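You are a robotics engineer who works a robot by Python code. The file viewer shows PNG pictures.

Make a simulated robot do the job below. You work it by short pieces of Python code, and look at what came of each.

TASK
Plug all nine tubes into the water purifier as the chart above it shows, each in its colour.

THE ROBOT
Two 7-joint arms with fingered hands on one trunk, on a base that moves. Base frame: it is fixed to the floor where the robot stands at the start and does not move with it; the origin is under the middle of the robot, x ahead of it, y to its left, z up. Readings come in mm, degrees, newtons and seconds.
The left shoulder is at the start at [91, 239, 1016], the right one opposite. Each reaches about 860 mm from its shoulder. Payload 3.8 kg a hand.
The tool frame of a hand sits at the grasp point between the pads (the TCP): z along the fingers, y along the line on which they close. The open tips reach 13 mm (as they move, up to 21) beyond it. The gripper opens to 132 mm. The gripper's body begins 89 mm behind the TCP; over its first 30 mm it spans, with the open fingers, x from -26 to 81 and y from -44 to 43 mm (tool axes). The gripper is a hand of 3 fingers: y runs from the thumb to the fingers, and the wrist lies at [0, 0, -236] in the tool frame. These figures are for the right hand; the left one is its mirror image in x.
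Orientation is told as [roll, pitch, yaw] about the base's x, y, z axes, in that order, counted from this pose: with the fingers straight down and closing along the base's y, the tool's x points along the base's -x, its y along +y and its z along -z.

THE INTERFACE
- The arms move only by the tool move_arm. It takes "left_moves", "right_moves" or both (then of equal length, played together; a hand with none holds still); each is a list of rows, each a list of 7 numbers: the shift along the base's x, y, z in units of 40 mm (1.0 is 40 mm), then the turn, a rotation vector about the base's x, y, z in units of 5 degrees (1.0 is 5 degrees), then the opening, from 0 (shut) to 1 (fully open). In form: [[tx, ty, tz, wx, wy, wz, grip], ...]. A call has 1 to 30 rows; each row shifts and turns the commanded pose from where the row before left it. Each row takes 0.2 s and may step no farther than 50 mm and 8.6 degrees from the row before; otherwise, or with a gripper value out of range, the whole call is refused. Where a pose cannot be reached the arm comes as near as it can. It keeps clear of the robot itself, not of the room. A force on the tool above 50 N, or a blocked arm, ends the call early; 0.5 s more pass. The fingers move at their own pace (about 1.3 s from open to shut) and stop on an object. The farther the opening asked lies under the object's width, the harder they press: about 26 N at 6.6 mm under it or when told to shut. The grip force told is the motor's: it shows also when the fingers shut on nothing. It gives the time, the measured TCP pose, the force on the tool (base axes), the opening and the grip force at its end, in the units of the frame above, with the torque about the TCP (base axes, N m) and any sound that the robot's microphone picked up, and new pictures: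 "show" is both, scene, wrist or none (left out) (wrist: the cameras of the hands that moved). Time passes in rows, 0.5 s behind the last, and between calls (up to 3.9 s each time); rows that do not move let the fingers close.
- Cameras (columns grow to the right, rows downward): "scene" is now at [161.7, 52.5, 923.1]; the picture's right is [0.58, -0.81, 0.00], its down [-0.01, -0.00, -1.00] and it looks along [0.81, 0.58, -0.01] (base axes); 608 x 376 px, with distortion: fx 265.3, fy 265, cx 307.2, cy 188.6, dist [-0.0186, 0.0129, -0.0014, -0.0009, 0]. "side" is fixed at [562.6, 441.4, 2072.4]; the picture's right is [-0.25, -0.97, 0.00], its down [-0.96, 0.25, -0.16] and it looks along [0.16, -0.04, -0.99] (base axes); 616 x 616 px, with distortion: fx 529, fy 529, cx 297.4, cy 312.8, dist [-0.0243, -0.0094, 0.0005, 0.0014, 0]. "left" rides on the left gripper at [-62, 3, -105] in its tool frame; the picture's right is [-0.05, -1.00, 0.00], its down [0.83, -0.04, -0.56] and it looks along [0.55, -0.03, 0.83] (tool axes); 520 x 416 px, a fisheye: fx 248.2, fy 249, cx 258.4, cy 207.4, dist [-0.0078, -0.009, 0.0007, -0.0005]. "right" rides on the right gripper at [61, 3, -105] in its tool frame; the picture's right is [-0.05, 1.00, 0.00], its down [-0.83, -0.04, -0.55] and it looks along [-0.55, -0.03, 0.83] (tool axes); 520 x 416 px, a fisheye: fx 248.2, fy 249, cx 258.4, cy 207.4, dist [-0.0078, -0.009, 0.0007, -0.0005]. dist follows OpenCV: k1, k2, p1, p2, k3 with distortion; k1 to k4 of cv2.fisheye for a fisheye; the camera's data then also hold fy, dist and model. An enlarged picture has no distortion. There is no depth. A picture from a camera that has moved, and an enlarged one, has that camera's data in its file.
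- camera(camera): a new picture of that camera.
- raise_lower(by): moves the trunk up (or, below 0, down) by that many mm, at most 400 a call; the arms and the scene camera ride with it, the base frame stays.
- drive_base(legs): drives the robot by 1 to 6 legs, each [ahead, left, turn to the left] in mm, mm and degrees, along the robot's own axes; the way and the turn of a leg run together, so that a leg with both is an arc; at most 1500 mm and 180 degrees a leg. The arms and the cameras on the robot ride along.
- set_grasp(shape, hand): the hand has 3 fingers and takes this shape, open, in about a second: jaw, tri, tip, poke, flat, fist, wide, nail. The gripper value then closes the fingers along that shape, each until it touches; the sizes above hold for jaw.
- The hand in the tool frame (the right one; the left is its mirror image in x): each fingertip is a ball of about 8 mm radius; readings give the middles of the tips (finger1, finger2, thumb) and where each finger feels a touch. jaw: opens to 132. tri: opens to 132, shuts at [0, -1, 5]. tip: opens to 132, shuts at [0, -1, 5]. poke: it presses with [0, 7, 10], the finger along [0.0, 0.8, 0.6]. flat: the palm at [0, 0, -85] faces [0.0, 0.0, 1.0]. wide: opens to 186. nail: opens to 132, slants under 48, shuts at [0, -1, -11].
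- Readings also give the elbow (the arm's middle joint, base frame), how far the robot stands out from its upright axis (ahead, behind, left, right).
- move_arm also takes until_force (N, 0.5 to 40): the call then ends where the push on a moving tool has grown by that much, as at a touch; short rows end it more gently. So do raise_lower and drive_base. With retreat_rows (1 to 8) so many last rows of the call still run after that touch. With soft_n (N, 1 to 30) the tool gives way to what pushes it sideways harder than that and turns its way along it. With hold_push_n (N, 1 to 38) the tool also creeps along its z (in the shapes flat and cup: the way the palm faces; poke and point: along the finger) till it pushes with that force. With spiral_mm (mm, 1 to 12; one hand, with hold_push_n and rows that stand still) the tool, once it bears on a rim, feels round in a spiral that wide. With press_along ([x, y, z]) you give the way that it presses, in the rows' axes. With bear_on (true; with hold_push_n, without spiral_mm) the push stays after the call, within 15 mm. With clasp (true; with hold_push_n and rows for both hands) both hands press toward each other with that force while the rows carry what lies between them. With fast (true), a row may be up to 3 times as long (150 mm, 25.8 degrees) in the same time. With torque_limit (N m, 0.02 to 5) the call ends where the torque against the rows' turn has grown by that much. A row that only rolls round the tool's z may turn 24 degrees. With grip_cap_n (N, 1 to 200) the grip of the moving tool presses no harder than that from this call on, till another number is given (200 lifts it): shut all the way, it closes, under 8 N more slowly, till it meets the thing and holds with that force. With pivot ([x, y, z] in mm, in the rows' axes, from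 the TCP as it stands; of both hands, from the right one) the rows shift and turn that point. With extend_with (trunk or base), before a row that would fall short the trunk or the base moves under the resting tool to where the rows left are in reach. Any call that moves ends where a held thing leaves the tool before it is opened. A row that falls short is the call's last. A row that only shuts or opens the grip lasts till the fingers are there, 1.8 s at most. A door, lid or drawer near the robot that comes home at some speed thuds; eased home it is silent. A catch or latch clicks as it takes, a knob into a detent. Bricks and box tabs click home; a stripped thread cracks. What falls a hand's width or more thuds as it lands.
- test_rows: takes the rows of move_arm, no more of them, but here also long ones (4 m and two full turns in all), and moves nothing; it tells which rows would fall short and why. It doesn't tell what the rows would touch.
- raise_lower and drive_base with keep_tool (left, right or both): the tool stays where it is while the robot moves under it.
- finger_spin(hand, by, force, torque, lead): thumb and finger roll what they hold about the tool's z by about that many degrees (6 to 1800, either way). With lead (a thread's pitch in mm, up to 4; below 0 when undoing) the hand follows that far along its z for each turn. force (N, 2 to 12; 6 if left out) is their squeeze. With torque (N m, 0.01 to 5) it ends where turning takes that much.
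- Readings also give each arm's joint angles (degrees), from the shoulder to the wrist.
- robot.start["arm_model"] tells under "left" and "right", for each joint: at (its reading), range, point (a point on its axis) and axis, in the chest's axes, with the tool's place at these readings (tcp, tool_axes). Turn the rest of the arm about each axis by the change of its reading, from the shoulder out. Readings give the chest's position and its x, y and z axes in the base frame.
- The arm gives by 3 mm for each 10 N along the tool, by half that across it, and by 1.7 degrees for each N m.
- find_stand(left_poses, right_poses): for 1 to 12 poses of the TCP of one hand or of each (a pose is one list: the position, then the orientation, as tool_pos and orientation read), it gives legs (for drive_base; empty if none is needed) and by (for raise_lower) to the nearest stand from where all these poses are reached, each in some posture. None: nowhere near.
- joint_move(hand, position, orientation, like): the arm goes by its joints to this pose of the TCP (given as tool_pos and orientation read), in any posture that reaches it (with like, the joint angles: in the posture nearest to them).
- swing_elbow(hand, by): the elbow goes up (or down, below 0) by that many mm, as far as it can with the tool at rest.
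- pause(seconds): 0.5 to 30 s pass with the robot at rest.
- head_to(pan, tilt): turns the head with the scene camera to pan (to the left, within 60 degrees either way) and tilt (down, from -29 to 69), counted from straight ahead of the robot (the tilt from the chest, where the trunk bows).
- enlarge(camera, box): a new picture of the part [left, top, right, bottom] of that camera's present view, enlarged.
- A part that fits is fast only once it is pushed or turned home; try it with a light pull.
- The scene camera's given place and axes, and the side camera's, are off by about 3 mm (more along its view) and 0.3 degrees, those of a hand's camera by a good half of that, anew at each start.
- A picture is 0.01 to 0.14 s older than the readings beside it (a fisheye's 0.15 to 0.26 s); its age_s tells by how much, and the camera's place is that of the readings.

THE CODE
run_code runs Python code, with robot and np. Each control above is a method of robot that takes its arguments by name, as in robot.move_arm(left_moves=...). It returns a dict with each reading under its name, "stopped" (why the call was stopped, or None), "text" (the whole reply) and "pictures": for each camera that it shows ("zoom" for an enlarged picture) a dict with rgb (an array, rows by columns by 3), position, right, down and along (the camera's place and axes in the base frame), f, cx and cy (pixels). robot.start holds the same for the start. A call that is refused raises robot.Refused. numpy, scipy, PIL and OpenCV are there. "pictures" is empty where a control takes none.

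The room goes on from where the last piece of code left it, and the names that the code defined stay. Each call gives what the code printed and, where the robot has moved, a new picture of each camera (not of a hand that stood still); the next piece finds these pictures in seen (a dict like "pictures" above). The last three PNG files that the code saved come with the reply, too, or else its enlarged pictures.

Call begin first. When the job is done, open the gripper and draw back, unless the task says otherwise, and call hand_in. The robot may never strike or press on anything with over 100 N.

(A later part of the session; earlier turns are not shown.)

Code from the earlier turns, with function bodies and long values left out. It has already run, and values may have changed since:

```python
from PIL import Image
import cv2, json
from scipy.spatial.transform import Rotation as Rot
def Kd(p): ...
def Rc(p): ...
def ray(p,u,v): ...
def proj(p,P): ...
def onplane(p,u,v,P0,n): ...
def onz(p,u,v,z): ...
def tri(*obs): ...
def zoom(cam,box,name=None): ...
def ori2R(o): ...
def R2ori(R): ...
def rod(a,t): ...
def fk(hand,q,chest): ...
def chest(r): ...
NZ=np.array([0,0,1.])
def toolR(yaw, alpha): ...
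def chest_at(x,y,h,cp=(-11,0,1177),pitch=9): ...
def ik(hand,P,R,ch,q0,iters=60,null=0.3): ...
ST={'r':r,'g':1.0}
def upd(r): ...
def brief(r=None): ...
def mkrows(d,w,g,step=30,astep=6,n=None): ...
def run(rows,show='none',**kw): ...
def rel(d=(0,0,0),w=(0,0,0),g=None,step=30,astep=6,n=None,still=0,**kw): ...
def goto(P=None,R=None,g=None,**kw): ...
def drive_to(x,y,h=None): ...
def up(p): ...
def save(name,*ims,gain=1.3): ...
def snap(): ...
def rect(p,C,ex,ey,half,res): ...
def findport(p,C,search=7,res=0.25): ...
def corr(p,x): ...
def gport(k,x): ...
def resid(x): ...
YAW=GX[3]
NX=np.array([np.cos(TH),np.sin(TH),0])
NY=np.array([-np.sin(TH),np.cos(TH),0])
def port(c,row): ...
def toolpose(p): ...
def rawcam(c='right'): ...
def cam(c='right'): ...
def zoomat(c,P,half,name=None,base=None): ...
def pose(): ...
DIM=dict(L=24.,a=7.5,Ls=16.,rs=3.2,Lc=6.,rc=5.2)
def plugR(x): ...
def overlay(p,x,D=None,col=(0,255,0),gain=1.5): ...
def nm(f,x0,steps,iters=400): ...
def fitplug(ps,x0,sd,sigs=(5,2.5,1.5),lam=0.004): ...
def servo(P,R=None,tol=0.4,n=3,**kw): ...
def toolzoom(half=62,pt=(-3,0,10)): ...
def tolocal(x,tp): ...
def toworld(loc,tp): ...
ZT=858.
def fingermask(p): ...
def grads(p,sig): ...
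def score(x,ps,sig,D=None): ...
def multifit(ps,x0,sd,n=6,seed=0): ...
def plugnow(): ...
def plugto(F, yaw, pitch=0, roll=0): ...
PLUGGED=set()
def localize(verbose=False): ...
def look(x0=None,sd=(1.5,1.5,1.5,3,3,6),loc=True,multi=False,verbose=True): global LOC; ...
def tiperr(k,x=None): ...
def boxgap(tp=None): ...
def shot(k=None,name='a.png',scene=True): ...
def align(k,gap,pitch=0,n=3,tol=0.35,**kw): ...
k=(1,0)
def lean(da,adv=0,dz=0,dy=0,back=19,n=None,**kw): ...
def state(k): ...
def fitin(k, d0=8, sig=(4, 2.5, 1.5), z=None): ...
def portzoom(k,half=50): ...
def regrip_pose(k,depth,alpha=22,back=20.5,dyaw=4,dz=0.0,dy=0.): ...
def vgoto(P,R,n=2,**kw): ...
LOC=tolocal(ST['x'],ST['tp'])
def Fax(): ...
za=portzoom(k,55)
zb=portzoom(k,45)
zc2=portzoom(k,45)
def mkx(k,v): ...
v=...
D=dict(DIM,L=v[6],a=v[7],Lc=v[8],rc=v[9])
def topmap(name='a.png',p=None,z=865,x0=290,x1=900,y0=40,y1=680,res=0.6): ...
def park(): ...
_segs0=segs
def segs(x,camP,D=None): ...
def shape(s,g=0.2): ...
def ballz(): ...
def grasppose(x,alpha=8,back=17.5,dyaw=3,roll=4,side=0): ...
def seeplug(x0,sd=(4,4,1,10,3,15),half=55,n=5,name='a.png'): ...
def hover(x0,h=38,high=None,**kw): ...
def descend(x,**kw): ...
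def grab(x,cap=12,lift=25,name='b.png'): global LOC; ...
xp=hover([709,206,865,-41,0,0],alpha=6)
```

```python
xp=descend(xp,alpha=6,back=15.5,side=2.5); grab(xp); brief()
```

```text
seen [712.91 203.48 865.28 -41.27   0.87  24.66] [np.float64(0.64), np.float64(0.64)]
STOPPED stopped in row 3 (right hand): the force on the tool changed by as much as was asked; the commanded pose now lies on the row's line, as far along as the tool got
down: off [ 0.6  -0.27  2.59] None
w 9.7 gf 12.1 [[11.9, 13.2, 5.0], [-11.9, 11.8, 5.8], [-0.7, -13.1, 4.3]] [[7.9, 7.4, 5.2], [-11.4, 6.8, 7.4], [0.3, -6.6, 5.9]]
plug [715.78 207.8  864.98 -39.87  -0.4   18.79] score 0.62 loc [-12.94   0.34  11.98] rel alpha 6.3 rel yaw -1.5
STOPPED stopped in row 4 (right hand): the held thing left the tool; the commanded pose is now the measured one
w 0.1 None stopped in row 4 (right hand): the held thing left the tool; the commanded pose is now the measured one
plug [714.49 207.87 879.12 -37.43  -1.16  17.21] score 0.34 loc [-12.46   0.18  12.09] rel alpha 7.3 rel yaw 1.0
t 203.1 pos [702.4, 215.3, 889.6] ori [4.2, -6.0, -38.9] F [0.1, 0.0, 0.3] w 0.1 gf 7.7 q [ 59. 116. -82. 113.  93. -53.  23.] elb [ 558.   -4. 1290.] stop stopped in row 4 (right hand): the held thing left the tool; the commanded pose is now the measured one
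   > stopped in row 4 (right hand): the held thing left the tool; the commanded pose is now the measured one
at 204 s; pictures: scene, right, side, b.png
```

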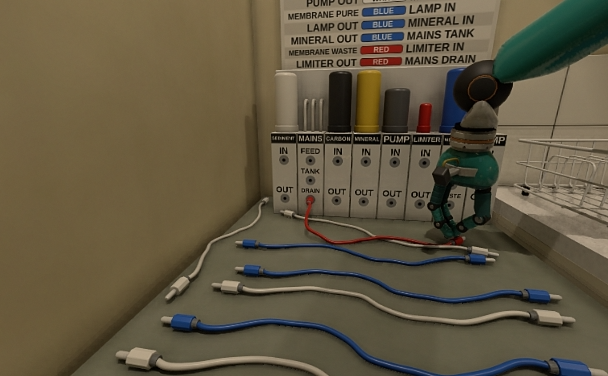

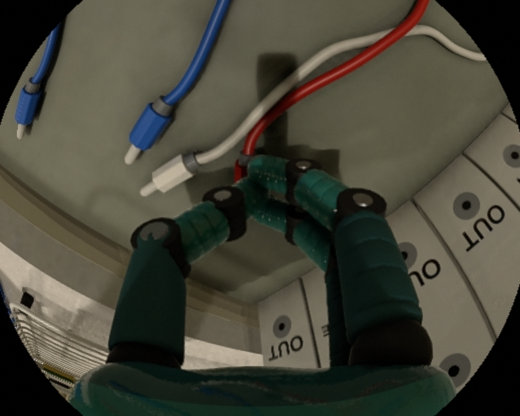

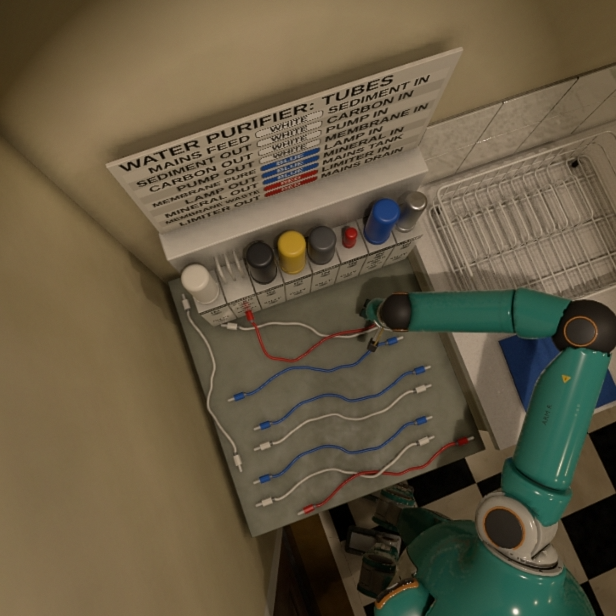

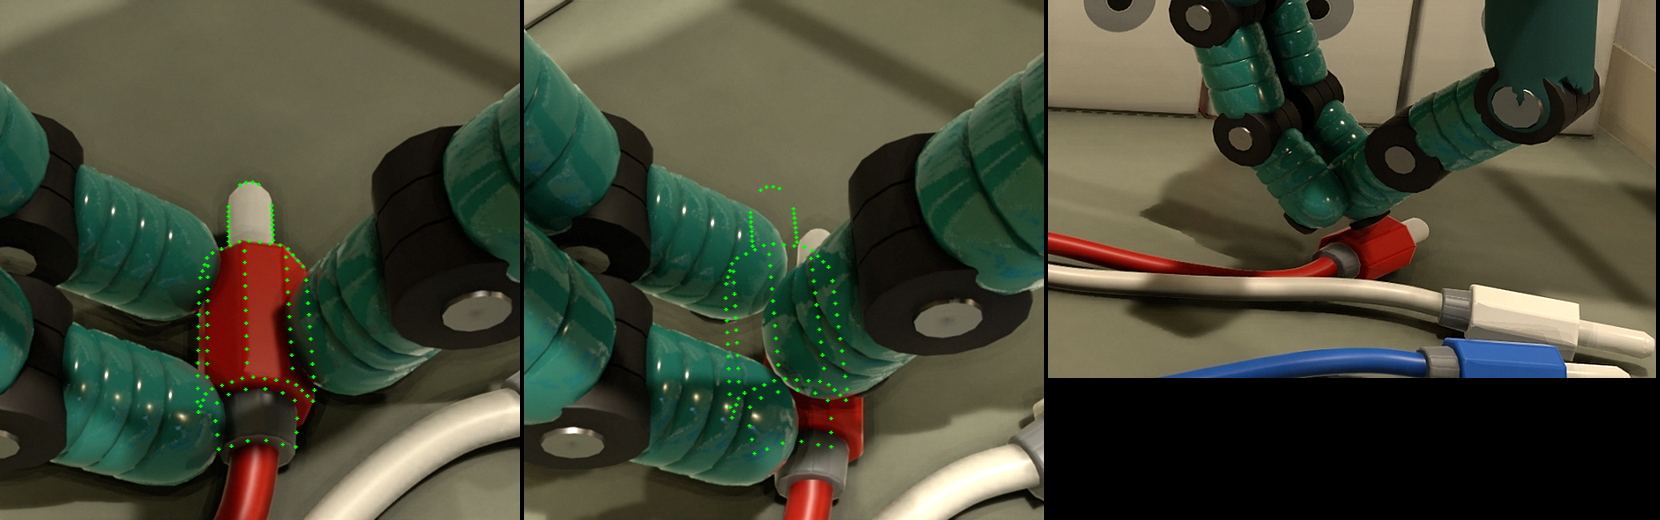

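```python
rel([0,0,10],g=0.19,still=1)
xp=seeplug([715,206,865,-40,0,0])
xp=descend(xp,alpha=2,back=14,side=2,roll=2)
r=rel(g=0.0,grip_cap_n=5,still=1); print(r['right_gripper_width'])
r=rel([22,30,0.5],[0,0,15],step=5,until_force=6); brief()
rel(g=0.19); rel([0,0,45],step=15); shape('nail',0.19)
xp=hover(np.r_[xp[:3]+[25,33,0],xp[3]+15,0,0]); brief()
```

```text
seen [711.89 199.98 865.28 -44.22  -0.17   8.29] [np.float64(0.58), np.float64(0.58), np.float64(0.57), np.float64(0.56), np.float64(0.34)]
seen [712.   202.26 865.18 -44.4    0.18  11.69] [np.float64(0.7), np.float64(0.7)]
STOPPED stopped in row 4 (right hand): the force on the tool changed by as much as was asked; the commanded pose now lies on the row's line, as far along as the tool got
down: off [-1.51 -1.71  3.32] [None, None, [5.3, -24.0, 14.7]]
8.9
t 211.6 pos [724.1, 243.4, 876.5] ori [1.9, -1.9, -26.0] F [0.1, 0.4, -0.2] w 8.8 gf 3.6 q [ 59. 109. -81. 102. 102. -56.   2.] elb [ 579.   20. 1267.] stop None
   > right_touch: [[7.8, 8.8, 7.0], [-10.5, 7.4, 6.4], [-1.2, -6.6, 6.2]]
seen [738.26 228.75 865.62 -17.93   1.53  -3.11] [np.float64(0.69), np.float64(0.69), np.float64(0.69), np.float64(0.45), np.float64(0.25)]
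t 219.1 pos [722.9, 244.2, 896.7] ori [4.2, -8.4, -26.9] F [0.4, 0.2, 0.3] w 25.9 gf 0.2 q [ 59. 112. -78. 109.  91. -56.  13.] elb [ 572.   13. 1278.] stop None
at 219 s; pictures: scene, right, side, a.png
```

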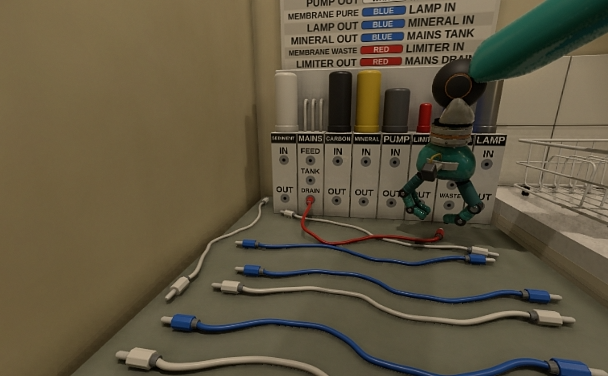

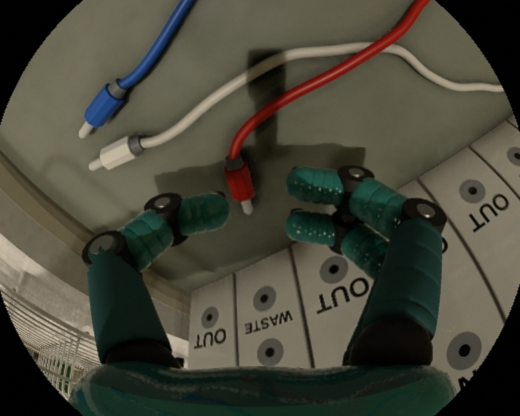

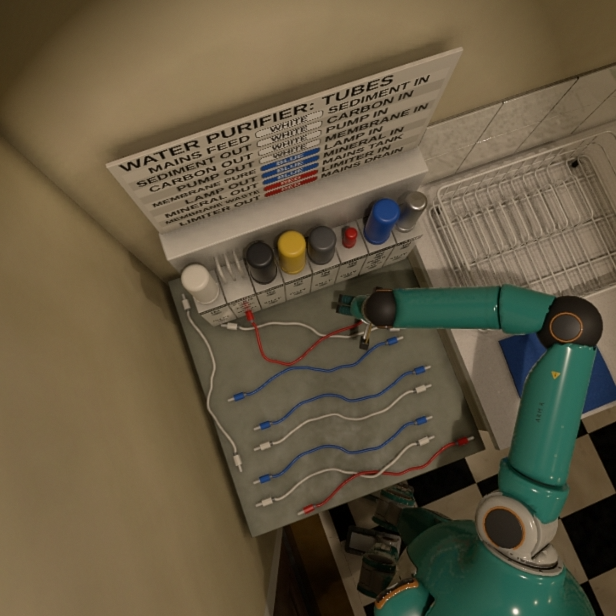

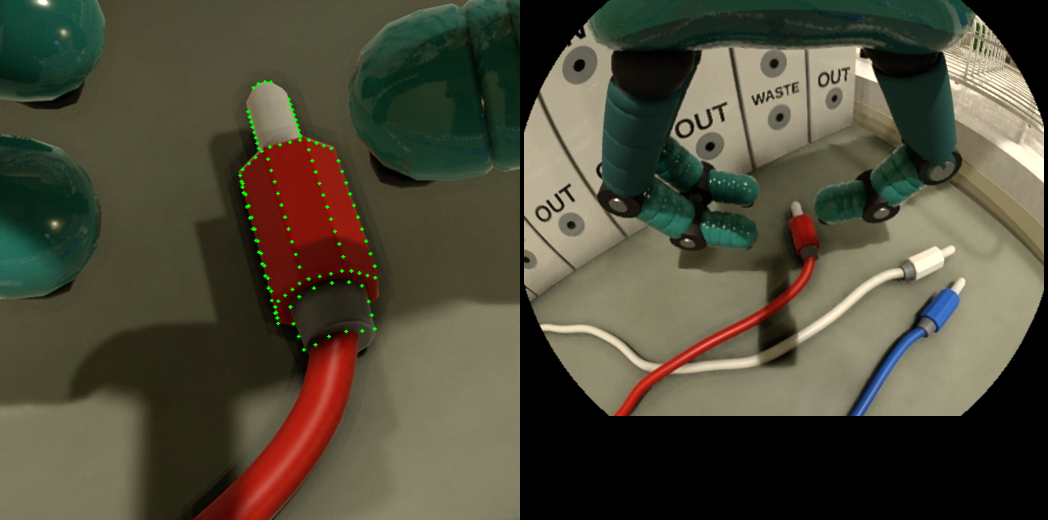

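```python
xp=descend(xp,alpha=9); grab(xp,cap=10); brief()
```

```text
seen [737.86 229.   865.46 -18.25   1.38  -0.79] [np.float64(0.7), np.float64(0.7)]
STOPPED stopped in row 8 (right hand): the force on the tool changed by as much as was asked; the commanded pose now lies on the row's line, as far along as the tool got
down: off [1.2  0.12 0.07] [[16.2, 15.8, -2.9], None, [5.4, -22.0, -3.9]]
w 8.7 gf 10.1 [[12.3, 7.5, -10.2], [-12.2, 12.2, -10.6], [-0.1, -15.2, -12.4]] [[12.3, 1.7, -8.6], [-12.7, 5.6, -10.1], [1.2, -8.6, -11.2]]
plug [739.81 230.02 865.21 -10.28   0.15  -6.9 ] score 0.64 loc [-17.23  -0.24  -5.04] rel alpha 9.3 rel yaw 4.9
w 7.5 [[11.3, 2.0, -10.0], [-11.8, 6.6, -9.3], [0.3, -8.7, -10.3]] None
plug [740.58 229.58 888.2  -11.93  -0.63  -7.27] score 0.61 loc [-17.3    0.01  -3.96] rel alpha 10.1 rel yaw 3.3
t 226.7 pos [724.6, 234.5, 881.8] ori [3.7, -9.4, -15.7] F [-0.9, 0.5, -0.2] w 7.5 gf 7.1 q [ 56. 112. -79. 110.  90. -51.   1.] elb [ 566.   10. 1279.] stop None
   > right_touch: [[11.3, 2.0, -10.0], [-11.8, 6.6, -9.3], [0.3, -8.7, -10.3]]
at 227 s; pictures: scene, right, side, b.png
```

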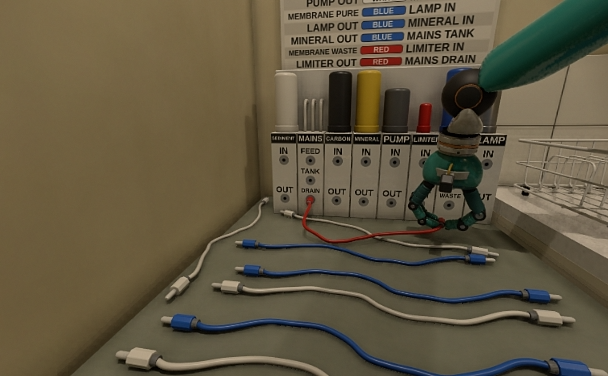

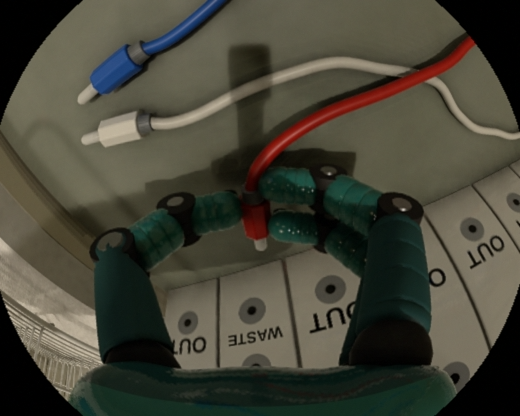

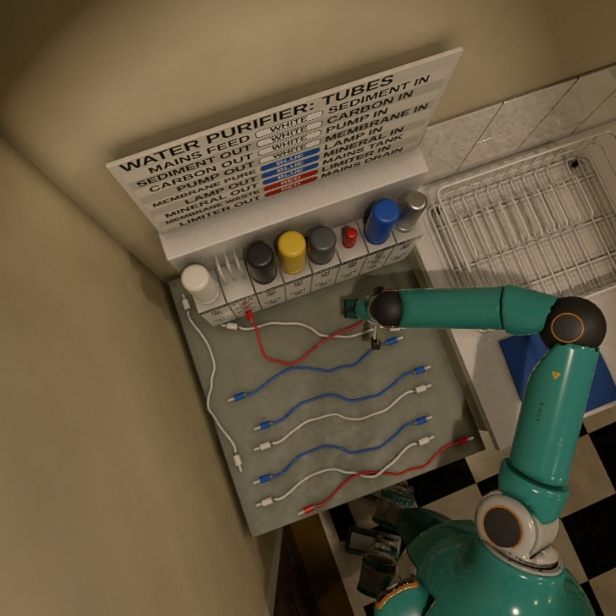

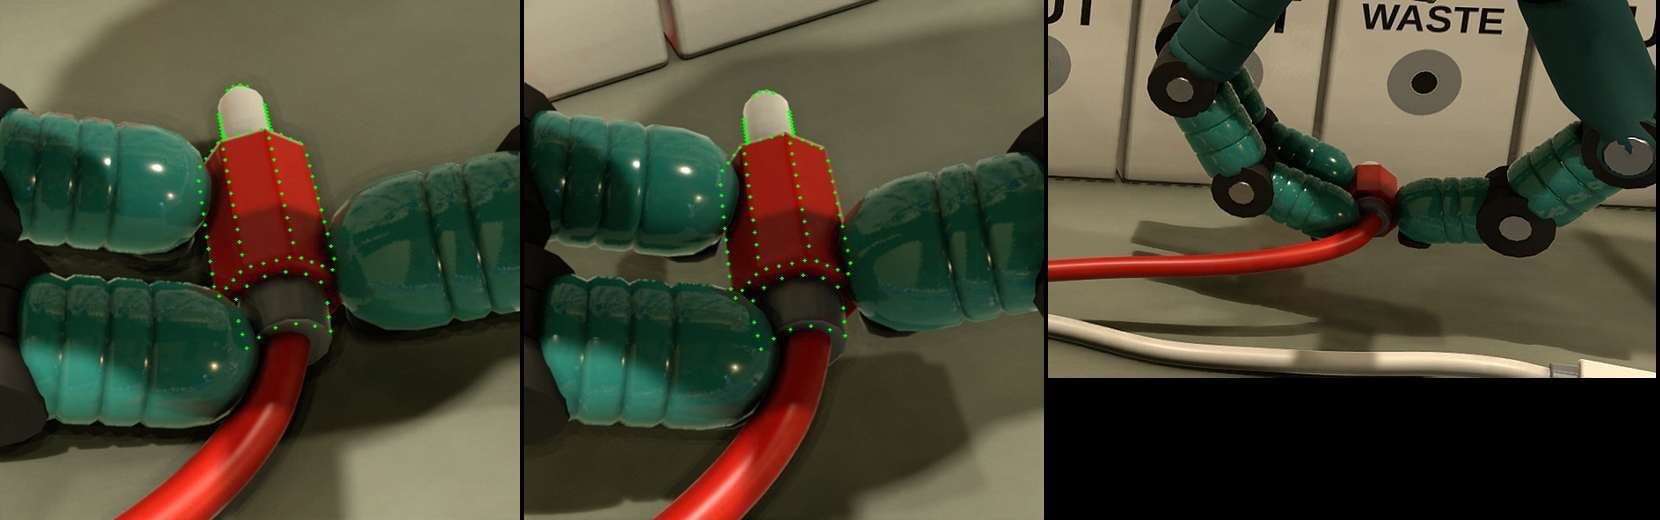

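```python
def rela(): return float(np.degrees(np.arcsin(LOC[1][2,0])))
def present(k,want=13):
    pit=lambda:float(np.clip(want-rela(),0,4.5))
    look(verbose=False); align(k,22,pit(),n=1); align(k,3.5,pit(),n=4); print('rel',rela(),LOC[0],ST['r']['right_gripper_width']); shot(k)
k=(5,0); present(k)
```

```text
tip [-21.76  -1.07   0.21] yaw,pitch [5.39 3.37] box 30.3 F [-0.1, -0.5, 1.2]
tip [-3.66  1.29 -0.3 ] yaw,pitch [5.13 3.47] box 12.8 F [-0.1, -0.6, 1.0]
tip [-3.97  0.44 -1.04] yaw,pitch [5.14 3.35] box 13.5 F [0.0, -0.3, -0.3]
tip [-3.34 -0.33 -0.2 ] yaw,pitch [4.84 3.9 ] box 13.2 F [0.5, 0.2, -0.2]
tip [-3.15 -0.43  0.8 ] yaw,pitch [5.23 5.54] box 12.8 F [-0.1, 0.0, 0.8]
rel 7.528144517495589 [-18.86  -0.07  -2.08] 7.5
at 231 s; pictures: scene, right, side, a.png
```

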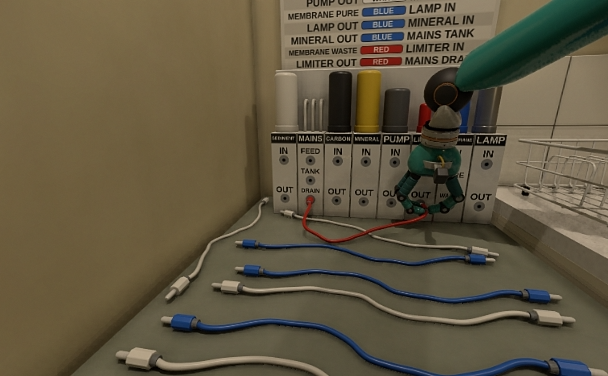

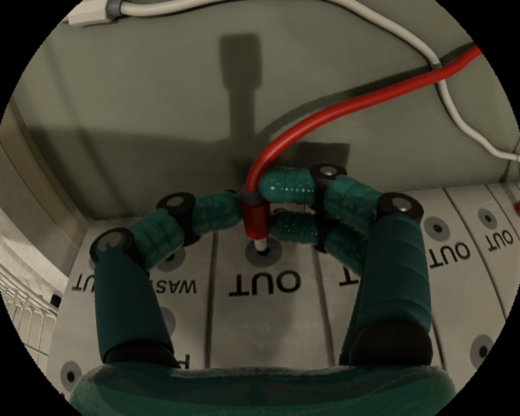

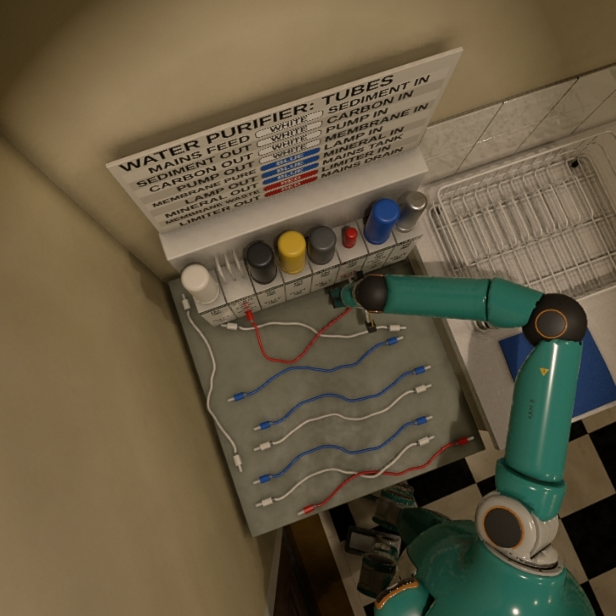

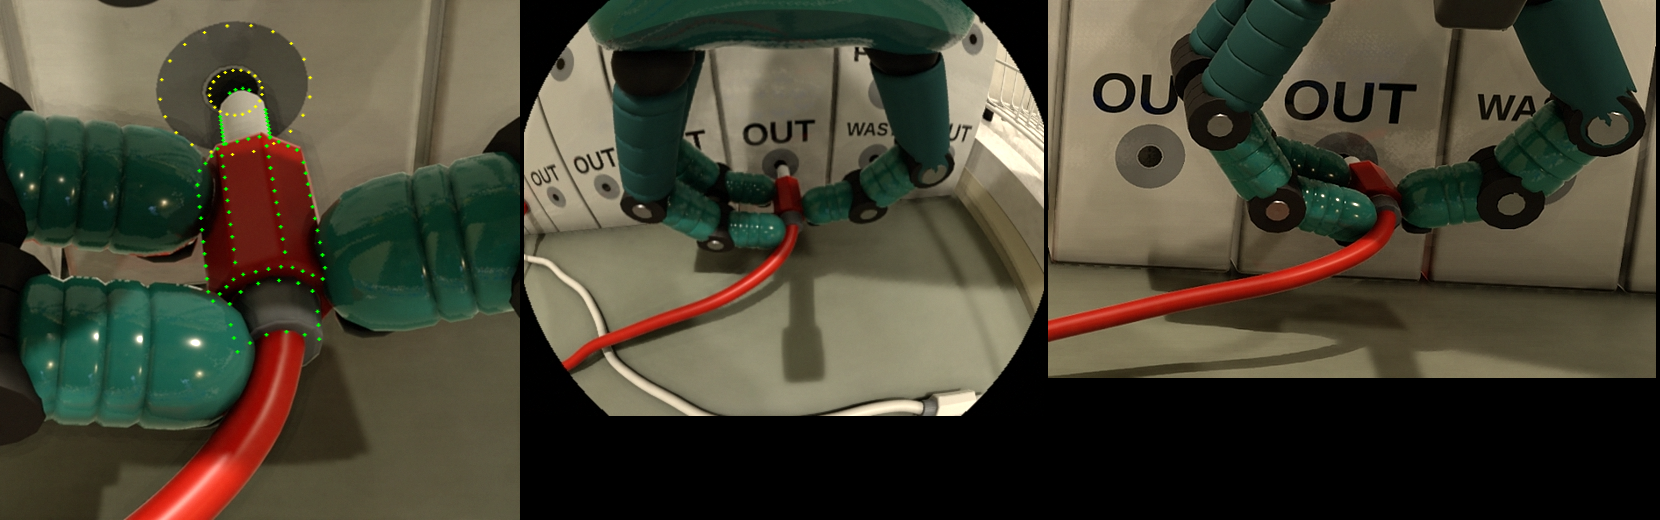

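```python
def feed(k,depth=7.5,dz=-0.3,force=3.5):
    e=tiperr(k); adv=min(depth-e[0],boxgap()-0.5)
    d0=-NY*e[1]+NZ*(dz-e[2])+NX*max(0,min(2,-e[0]-1.5)); rest=adv-d0@NX
    rows=mkrows(d0,[0,0,0],ST['g'],n=2)+mkrows(NX*rest+NZ*rest*0.04,[0,0,0],ST['g'],n=int(max(2,rest)))+[[0]*6+[ST['g']]]*2
    r=run(rows,until_force=force); state(k); return r
r=feed(k); shot(k)
```

```text
tip [8.37 0.63 0.48] yaw,pitch [5.59 7.55] box 1.1 rel a 5.4 loc [-18.93  -0.19  -1.45] F [-2.41 -0.18 -0.71] w 7.0 gf 10.0 []
at 233 s; pictures: scene, right, side, a.png
```

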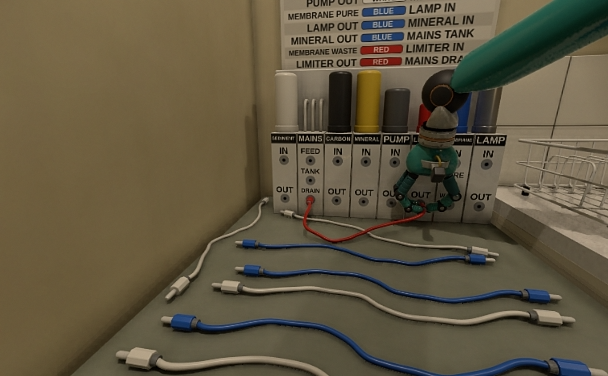

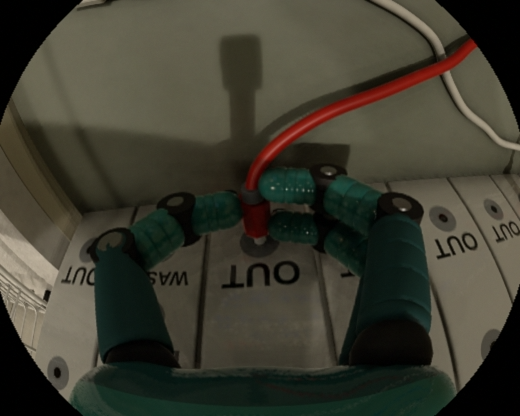

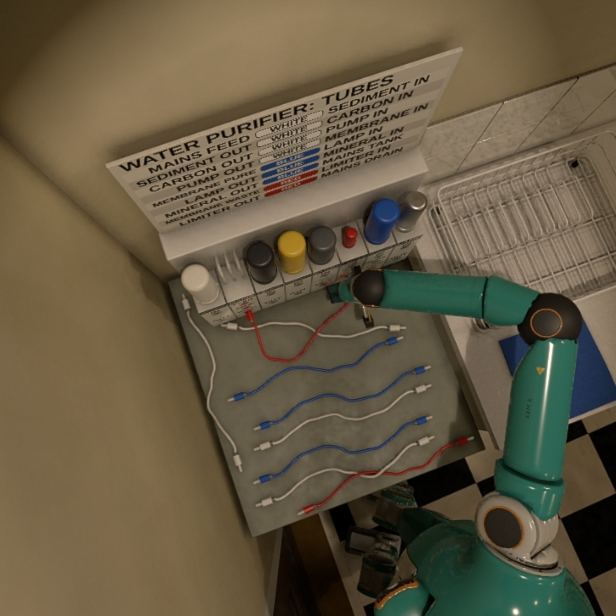

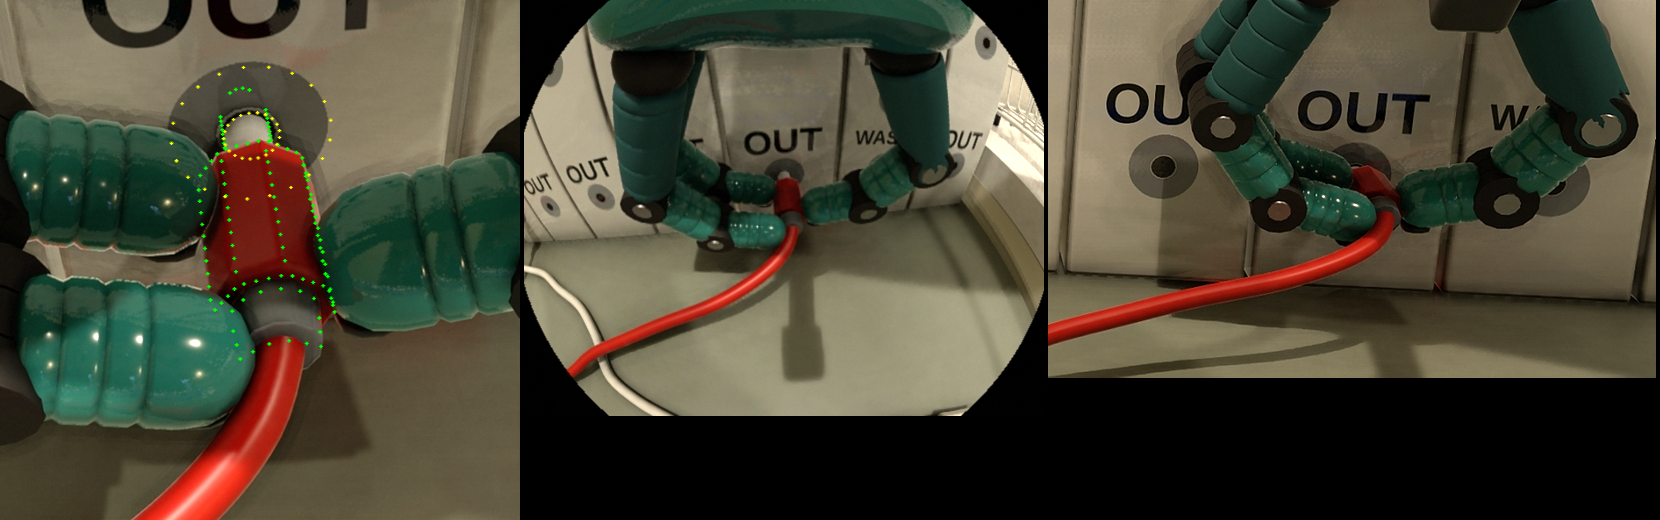

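```python
_segs1=segs
def segs(x,camP,D=None):
    A,T,W,o=_segs1(x,camP,D); m=((A-port(0,0))@NX<0.9)|(A[:,1]>600)
    return A[m],T[m],W[m],o
def heard(r): return [l for l in r['text'].split('\n') if 'heard' in l]
def letgo(k,g=0.16):
    d0=tiperr(k)[0]; rel(g=g,still=1); portzoom(k,60); v,s=fitin(k,min(d0,13)); print('free in port: depth,yaw,pitch,roll,dy,dz',v,round(s,2)); return v,s
def seat(k,depth,alpha=22,back=19.5,**kw):
    global LOC
    P,R=regrip_pose(k,depth,alpha=alpha,back=back,**kw); e=vgoto(P,R,until_force=4); print('regrip err',e)
    r=rel(g=0,grip_cap_n=16,still=1); print('w',r['right_gripper_width'],r.get('right_touch'))
    if not 4<r['right_gripper_width']<12: print('odd grip'); return False
    snap=False; tot=16.5-depth+2
    r=rel(NX*tot,n=int(tot/1.2),still=2,until_force=16); snap|=bool(heard(r)); print(round(tot,1),Fax(),heard(r))
    while not snap and Fax()[0]>-21 and tot<16.5-depth+16:
        r=rel(NX*1.5,n=2,still=2,until_force=10); tot+=1.5; snap|=bool(heard(r)); print(round(tot,1),Fax(),heard(r))
    if snap and Fax()[0]>-11: r=rel(NX*1.5,n=2,still=2,until_force=8); print('home',Fax(),heard(r))
    if not snap: portzoom(k,60); print(fitin(k,13)); shot(k,'b.png'); return False
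    b=(-Fax()[0]+2)/1.9; r=rel(-NX*b,n=int(b)+1,still=2); print('pull',Fax(),heard(r))
    for i in range(3):
        if Fax()[0]>3: break
        r=rel(-NX*1.2,n=2,still=2); print('pull',Fax(),heard(r))
    rel(NX*1.5,n=2); rel(g=0.16,still=1); PLUGGED.add(k); portzoom(k,55); v,s=fitin(k,13); print('final',v,round(s,2)); shot(k,'b.png'); return True
v,s=letgo(k); shot(k,'a.png')
if v[0]>3 and s>0.45: print(seat(k,v[0]))
```

```text
free in port: depth,yaw,pitch,roll,dy,dz [  5.3    2.73   4.86 -20.05   0.98   0.  ] 0.61
regrip err [0.58 0.58 0.28]
w 8.3 [[10.1, 0.5, -10.6], None, [0.2, -11.3, -10.9]]
13.2 [-12.8   -1.29   0.55] []
14.7 [-13.94  -0.51   1.35] []
16.2 [-16.23  -0.11   0.94] []
17.7 [-16.81  -0.32   1.38] []
19.2 [-12.7    0.06   1.31] ['heard: snap']
pull [4.13 0.68 1.77] []
final [ 15.84   6.47   0.59 -26.88   0.07   0.04] 0.67
True
at 249 s; pictures: scene, right, side, a.png, b.png
```

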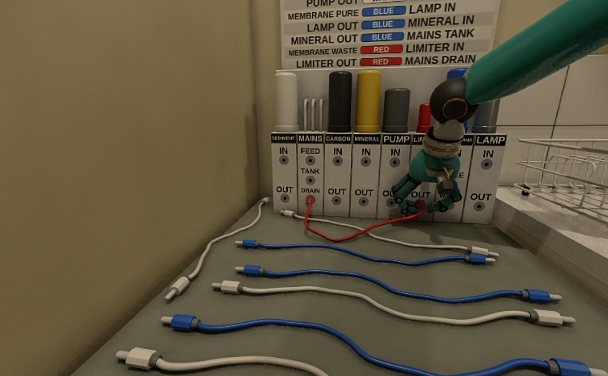

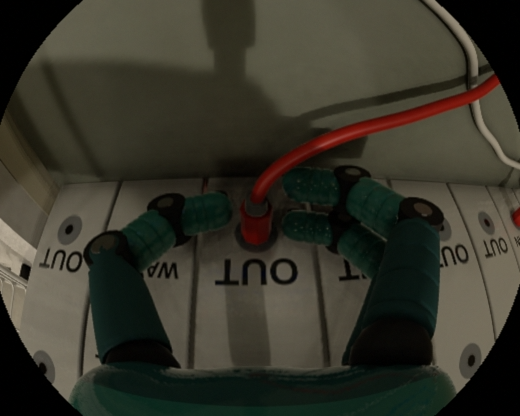

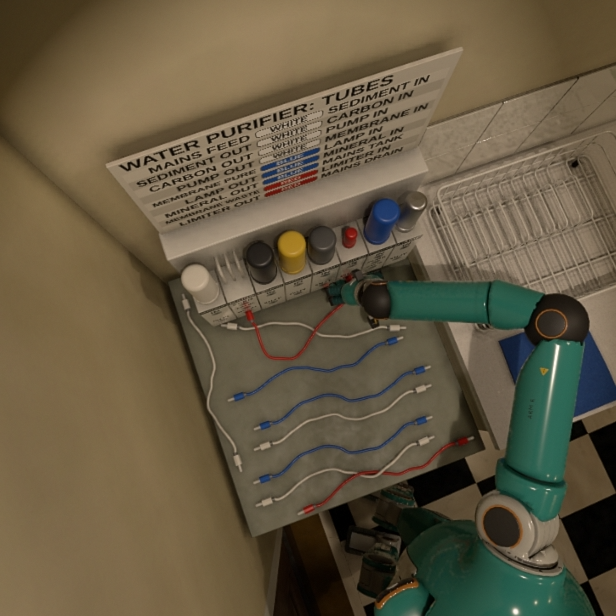

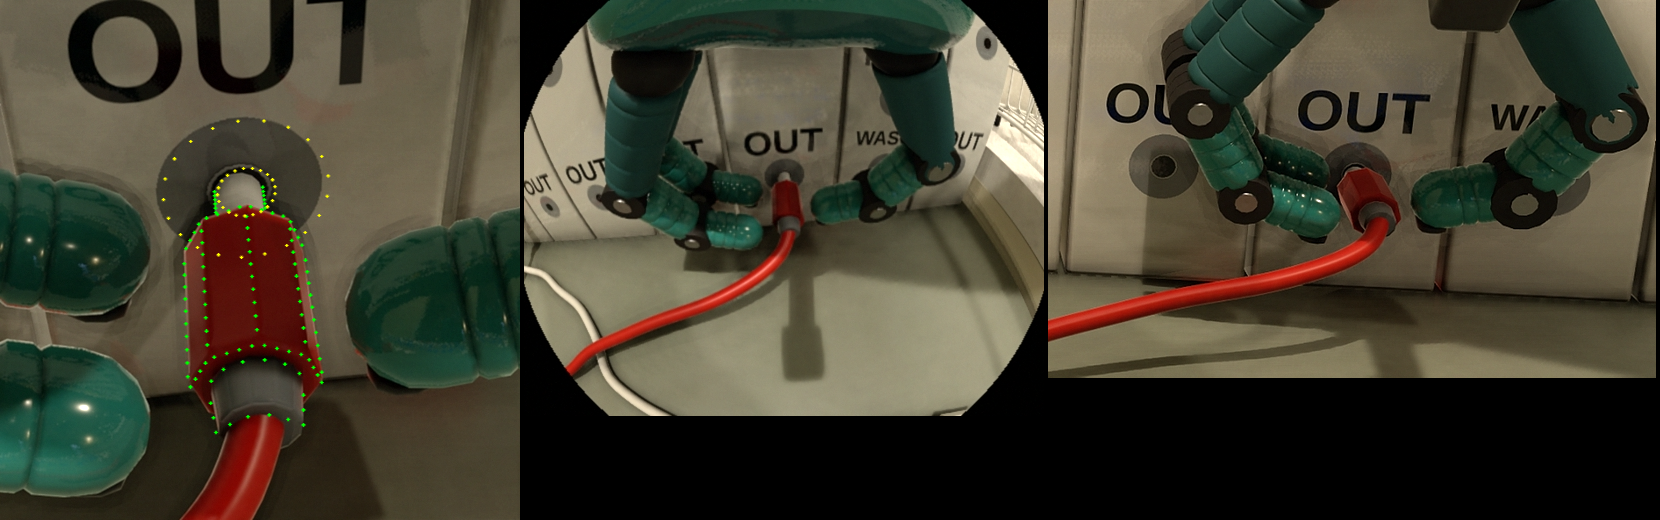

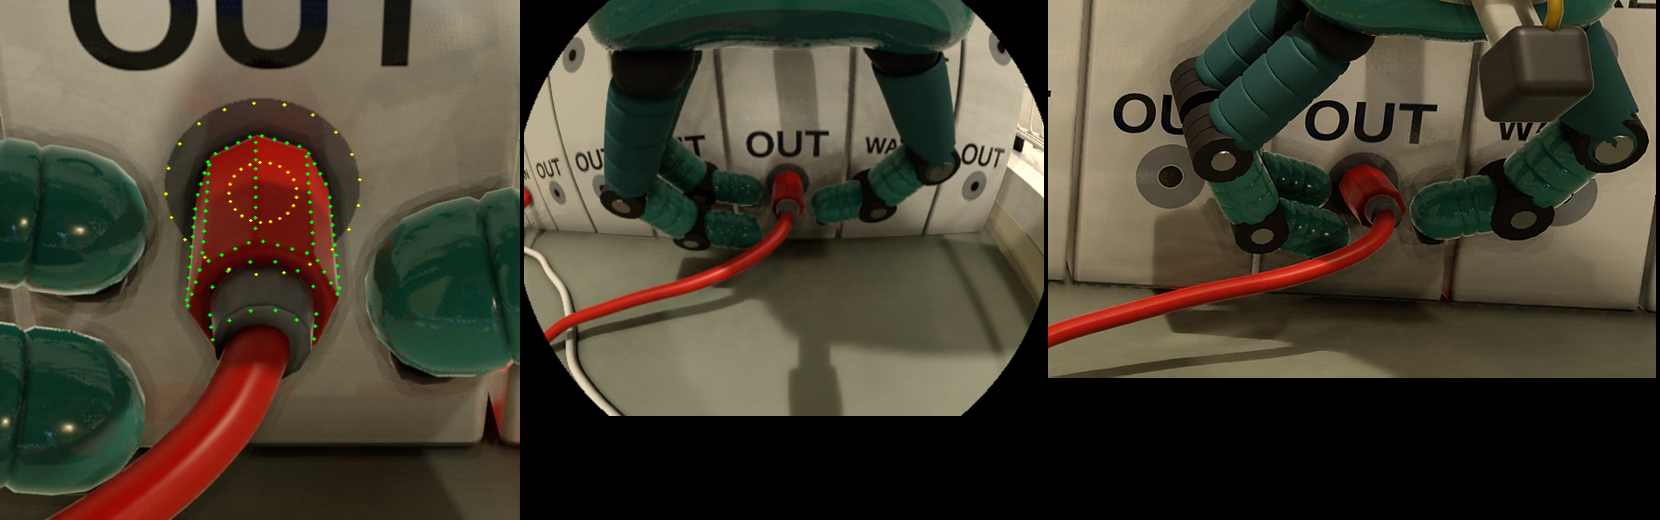

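```python
def retreat(up=40,back=22):
    rel(NZ*14-NX*5,step=7); rel(NZ*(up-14)-NX*(back-5),step=15)
retreat(); goto([680,220,980],toolR(-60,3)); shape('tip',0.17)
xp=hover([666,175,865,-104,0,0],alpha=2,roll=2,back=16); brief(); topmap('c.png')
```

```text
seen [ 668.32  173.24  864.91 -103.72   -0.74   19.57] [np.float64(0.6), np.float64(0.6), np.float64(0.6), np.float64(0.54), np.float64(0.53)]
t 259.4 pos [671.2, 190.2, 910.0] ori [2.4, -2.1, -101.1] F [1.3, -0.4, 0.1] w 20.9 gf 0.1 q [ 56. 121. -78. 117. 101. -57.  80.] elb [ 541.  -18. 1311.] stop None
at 259 s; pictures: scene, right, side, a.png, c.png
```

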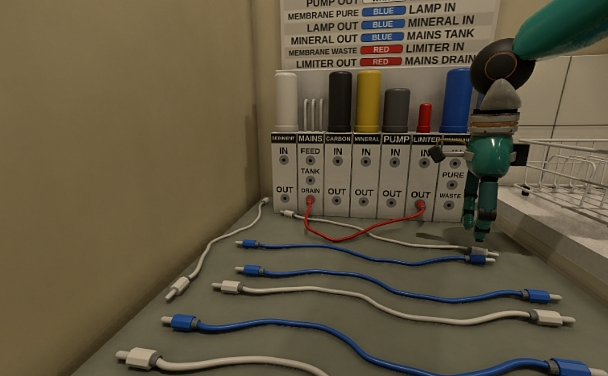

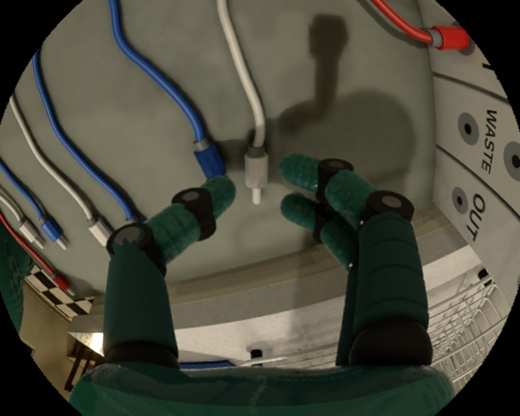

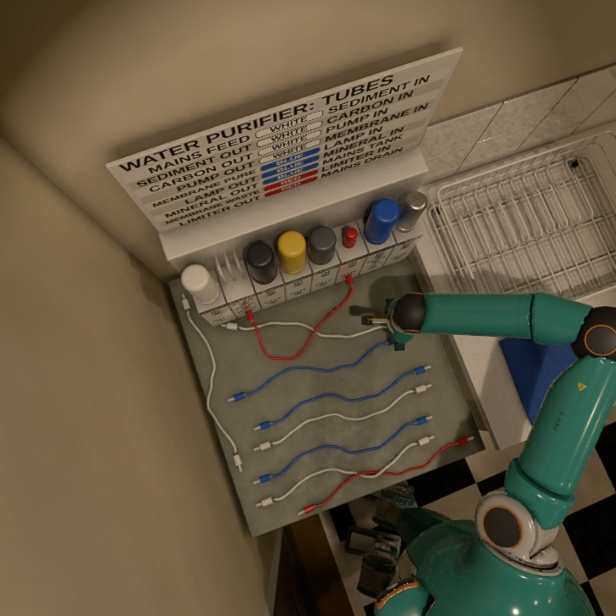

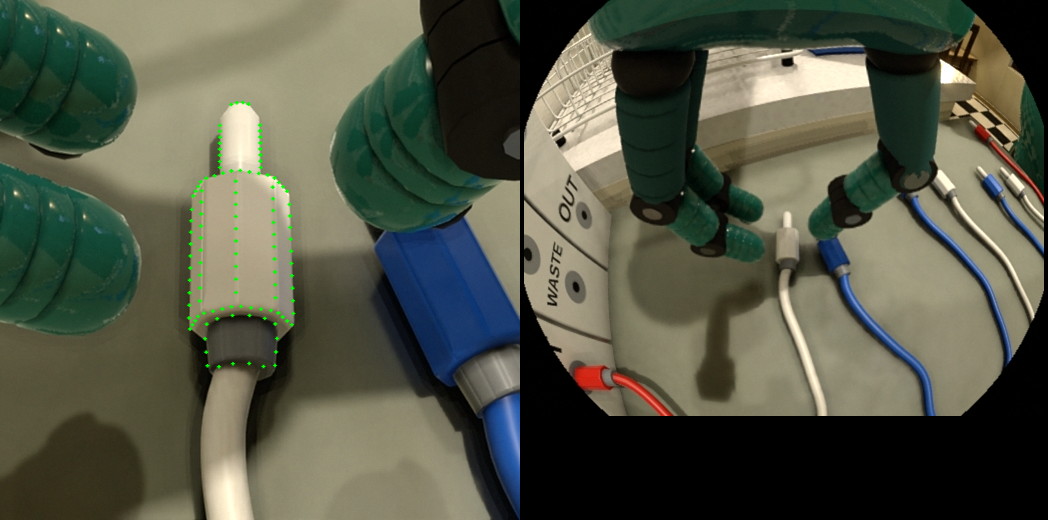

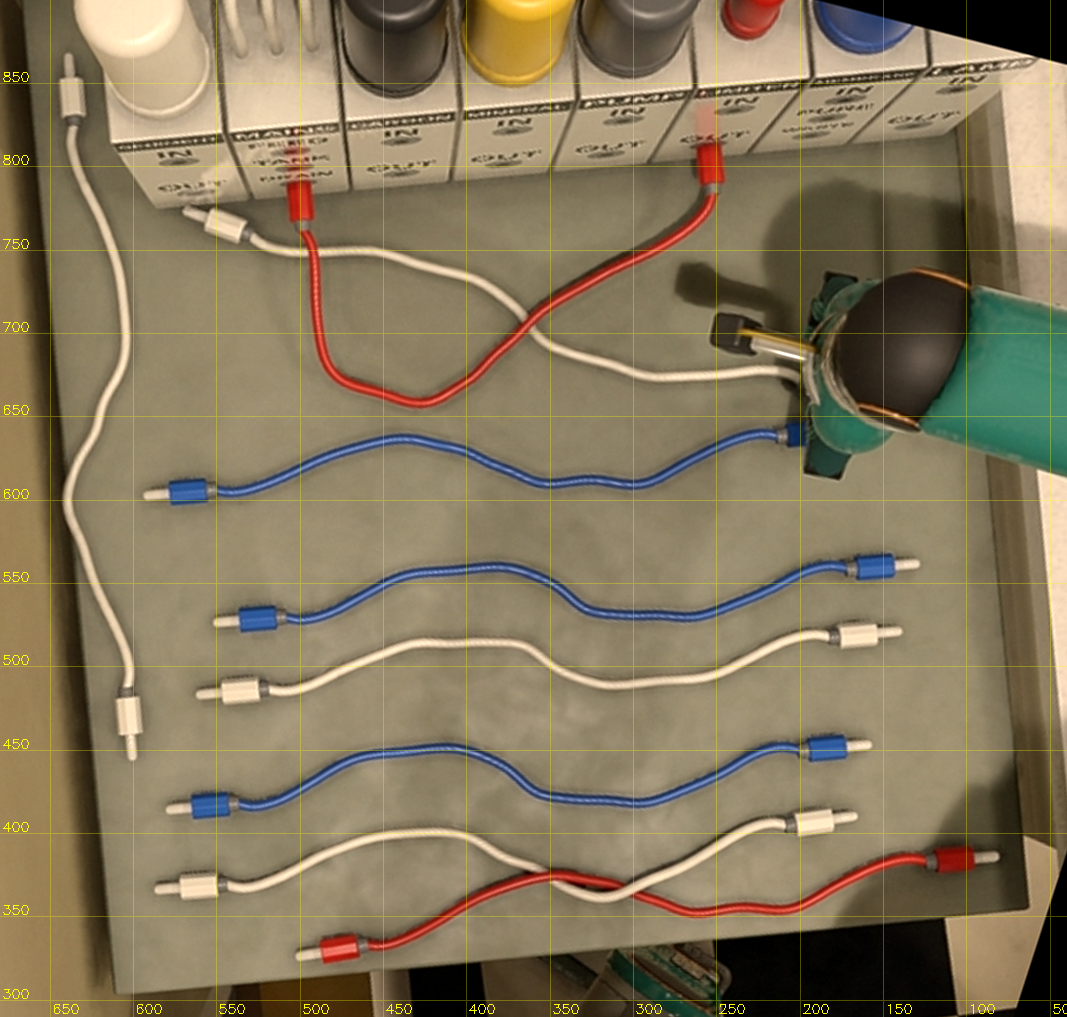

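```python
xp=descend(xp,alpha=2,back=31,side=3,roll=2)
r=rel(g=0.03,grip_cap_n=5,still=1); print(r['right_gripper_width'])
r=rel([42,4,0.5],[0,0,12],step=5,until_force=6); brief()
rel(g=0.17); rel([0,0,45],step=15); shape('nail',0.19)
xp=hover(np.r_[xp[:3]+[46,4,0],xp[3]+14,0,0],alpha=4); brief()
```

```text
seen [ 667.24  171.72  865.38 -103.7    -0.41   22.21] [np.float64(0.62), np.float64(0.62)]
STOPPED stopped in row 4 (right hand): the force on the tool changed by as much as was asked; the commanded pose now lies on the row's line, as far along as the tool got
down: off [ 1.94 -0.04  2.81] None
6.0
t 266.6 pos [721.8, 204.2, 876.9] ori [2.2, -2.3, -89.0] F [0.7, 0.1, -0.2] w 5.4 gf 3.1 q [ 54. 112. -79. 103. 102. -56.  62.] elb [ 567.    8. 1277.] stop None
   > right_touch: [-, [-11.4, 5.7, 8.5], [-1.9, -4.9, 7.2]]
seen [720.7  171.44 867.16 -88.04  -0.83 -17.45] [np.float64(0.59), np.float64(0.28), np.float64(0.25), np.float64(0.23), np.float64(0.16)]
t 273.4 pos [714.0, 191.3, 893.8] ori [4.2, -4.2, -86.7] F [0.5, 0.0, 0.3] w 26.0 gf 0.1 q [ 53. 116. -77. 108.  99. -57.  64.] elb [ 559.    1. 1293.] stop None
at 273 s; pictures: scene, right, side, a.png
```

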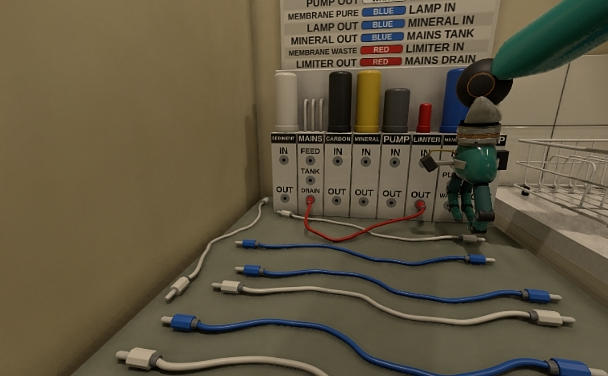

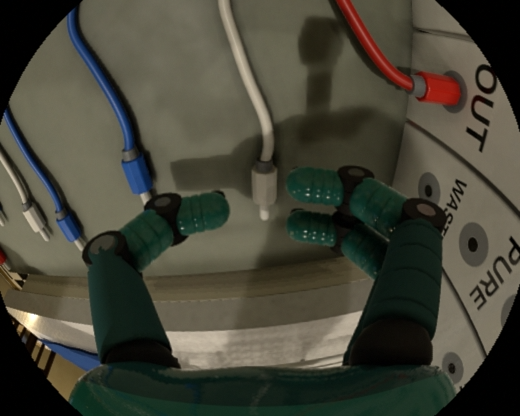

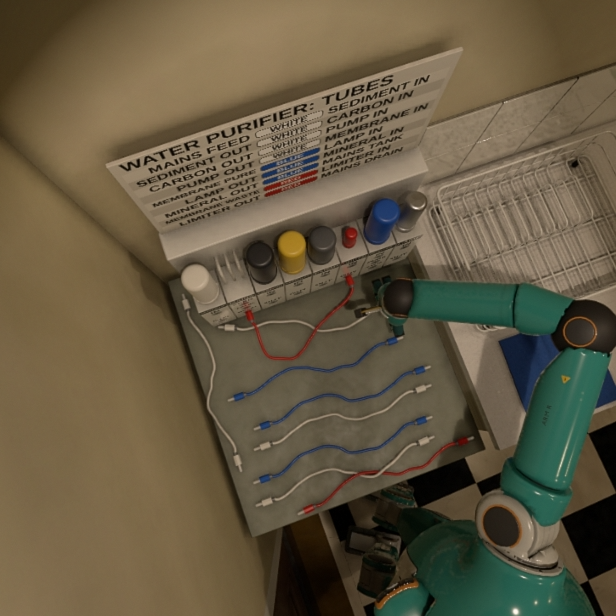

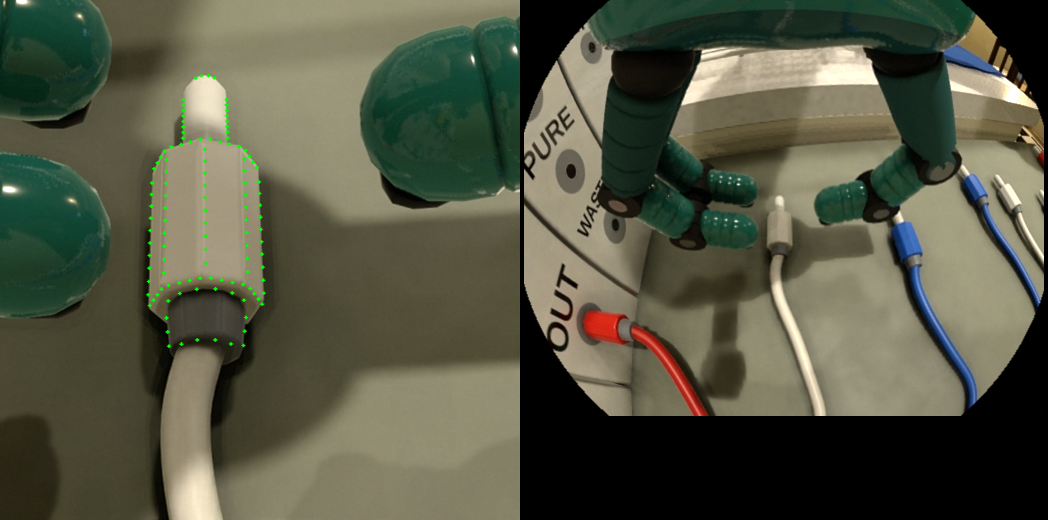

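```python
xp=descend(xp,alpha=4,back=16,roll=3); grab(xp,cap=10); brief()
def pathrows(way,step=15,astep=4):
    p,Rr=pose(); rows=[]
    for w in way:
        P,R=plugto(w[:3],*w[3:]); rows+=mkrows(P-p,np.degrees(Rot.from_matrix(R@Rr.T).as_rotvec()),ST['g'],step,astep); p,Rr=P,R
    return rows
def test(way):
    t=robot.test_rows(right_moves=[[float(x) for x in a] for a in pathrows(way,60,15)][:30])['text']; print(t); return t
way=[[620,175,925,-100],[500,260,935,-110],[420,380,950,-105],[340,490,1000,-95]]
test(way);
```

```text
seen [722.12 174.5  866.56 -87.86  -0.68 -22.13] [np.float64(0.59), np.float64(0.59)]
STOPPED stopped in row 4 (right hand): the force on the tool changed by as much as was asked; the commanded pose now lies on the row's line, as far along as the tool got
down: off [-0.7  -2.1   0.45] [None, None, [1.5, -22.5, -3.1]]
w 8.4 gf 9.8 [[12.2, 9.3, -11.1], [-12.2, 13.0, -10.4], [-0.1, -14.7, -12.3]] [[10.7, 3.0, -9.8], [-11.9, 5.9, -10.2], [0.0, -9.7, -9.9]]
plug [721.39 173.3  866.93 -84.44  -0.42 -23.02] score 0.55 loc [-15.99  -0.63  -9.  ] rel alpha 4.5 rel yaw 0.5
w 8.0 [[10.7, 3.1, -10.1], [-10.8, 5.4, -9.3], [-0.4, -7.8, -11.4]] None
plug [720.8  173.11 890.76 -85.24   0.51 -20.58] score 0.46 loc [-15.89  -0.64  -9.23] rel alpha 3.6 rel yaw -0.4
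t 280.7 pos [720.4, 188.4, 881.8] ori [2.8, -4.2, -85.1] F [0.1, 0.0, -0.4] w 8.0 gf 9.8 q [ 52. 114. -77. 105. 101. -56.  59.] elb [ 566.    4. 1283.] stop None
   > right_touch: [[10.7, 3.1, -10.1], [-10.8, 5.4, -9.3], [-0.4, -7.8, -11.4]]
every row is in reach
right fingertips at the last pose, as now bent (base frame): [[354.0, 518.0, 1000.0], [354.0, 494.0, 1002.0], [328.0, 508.0, 1002.0]]
at 281 s; pictures: scene, right, side, b.png
```

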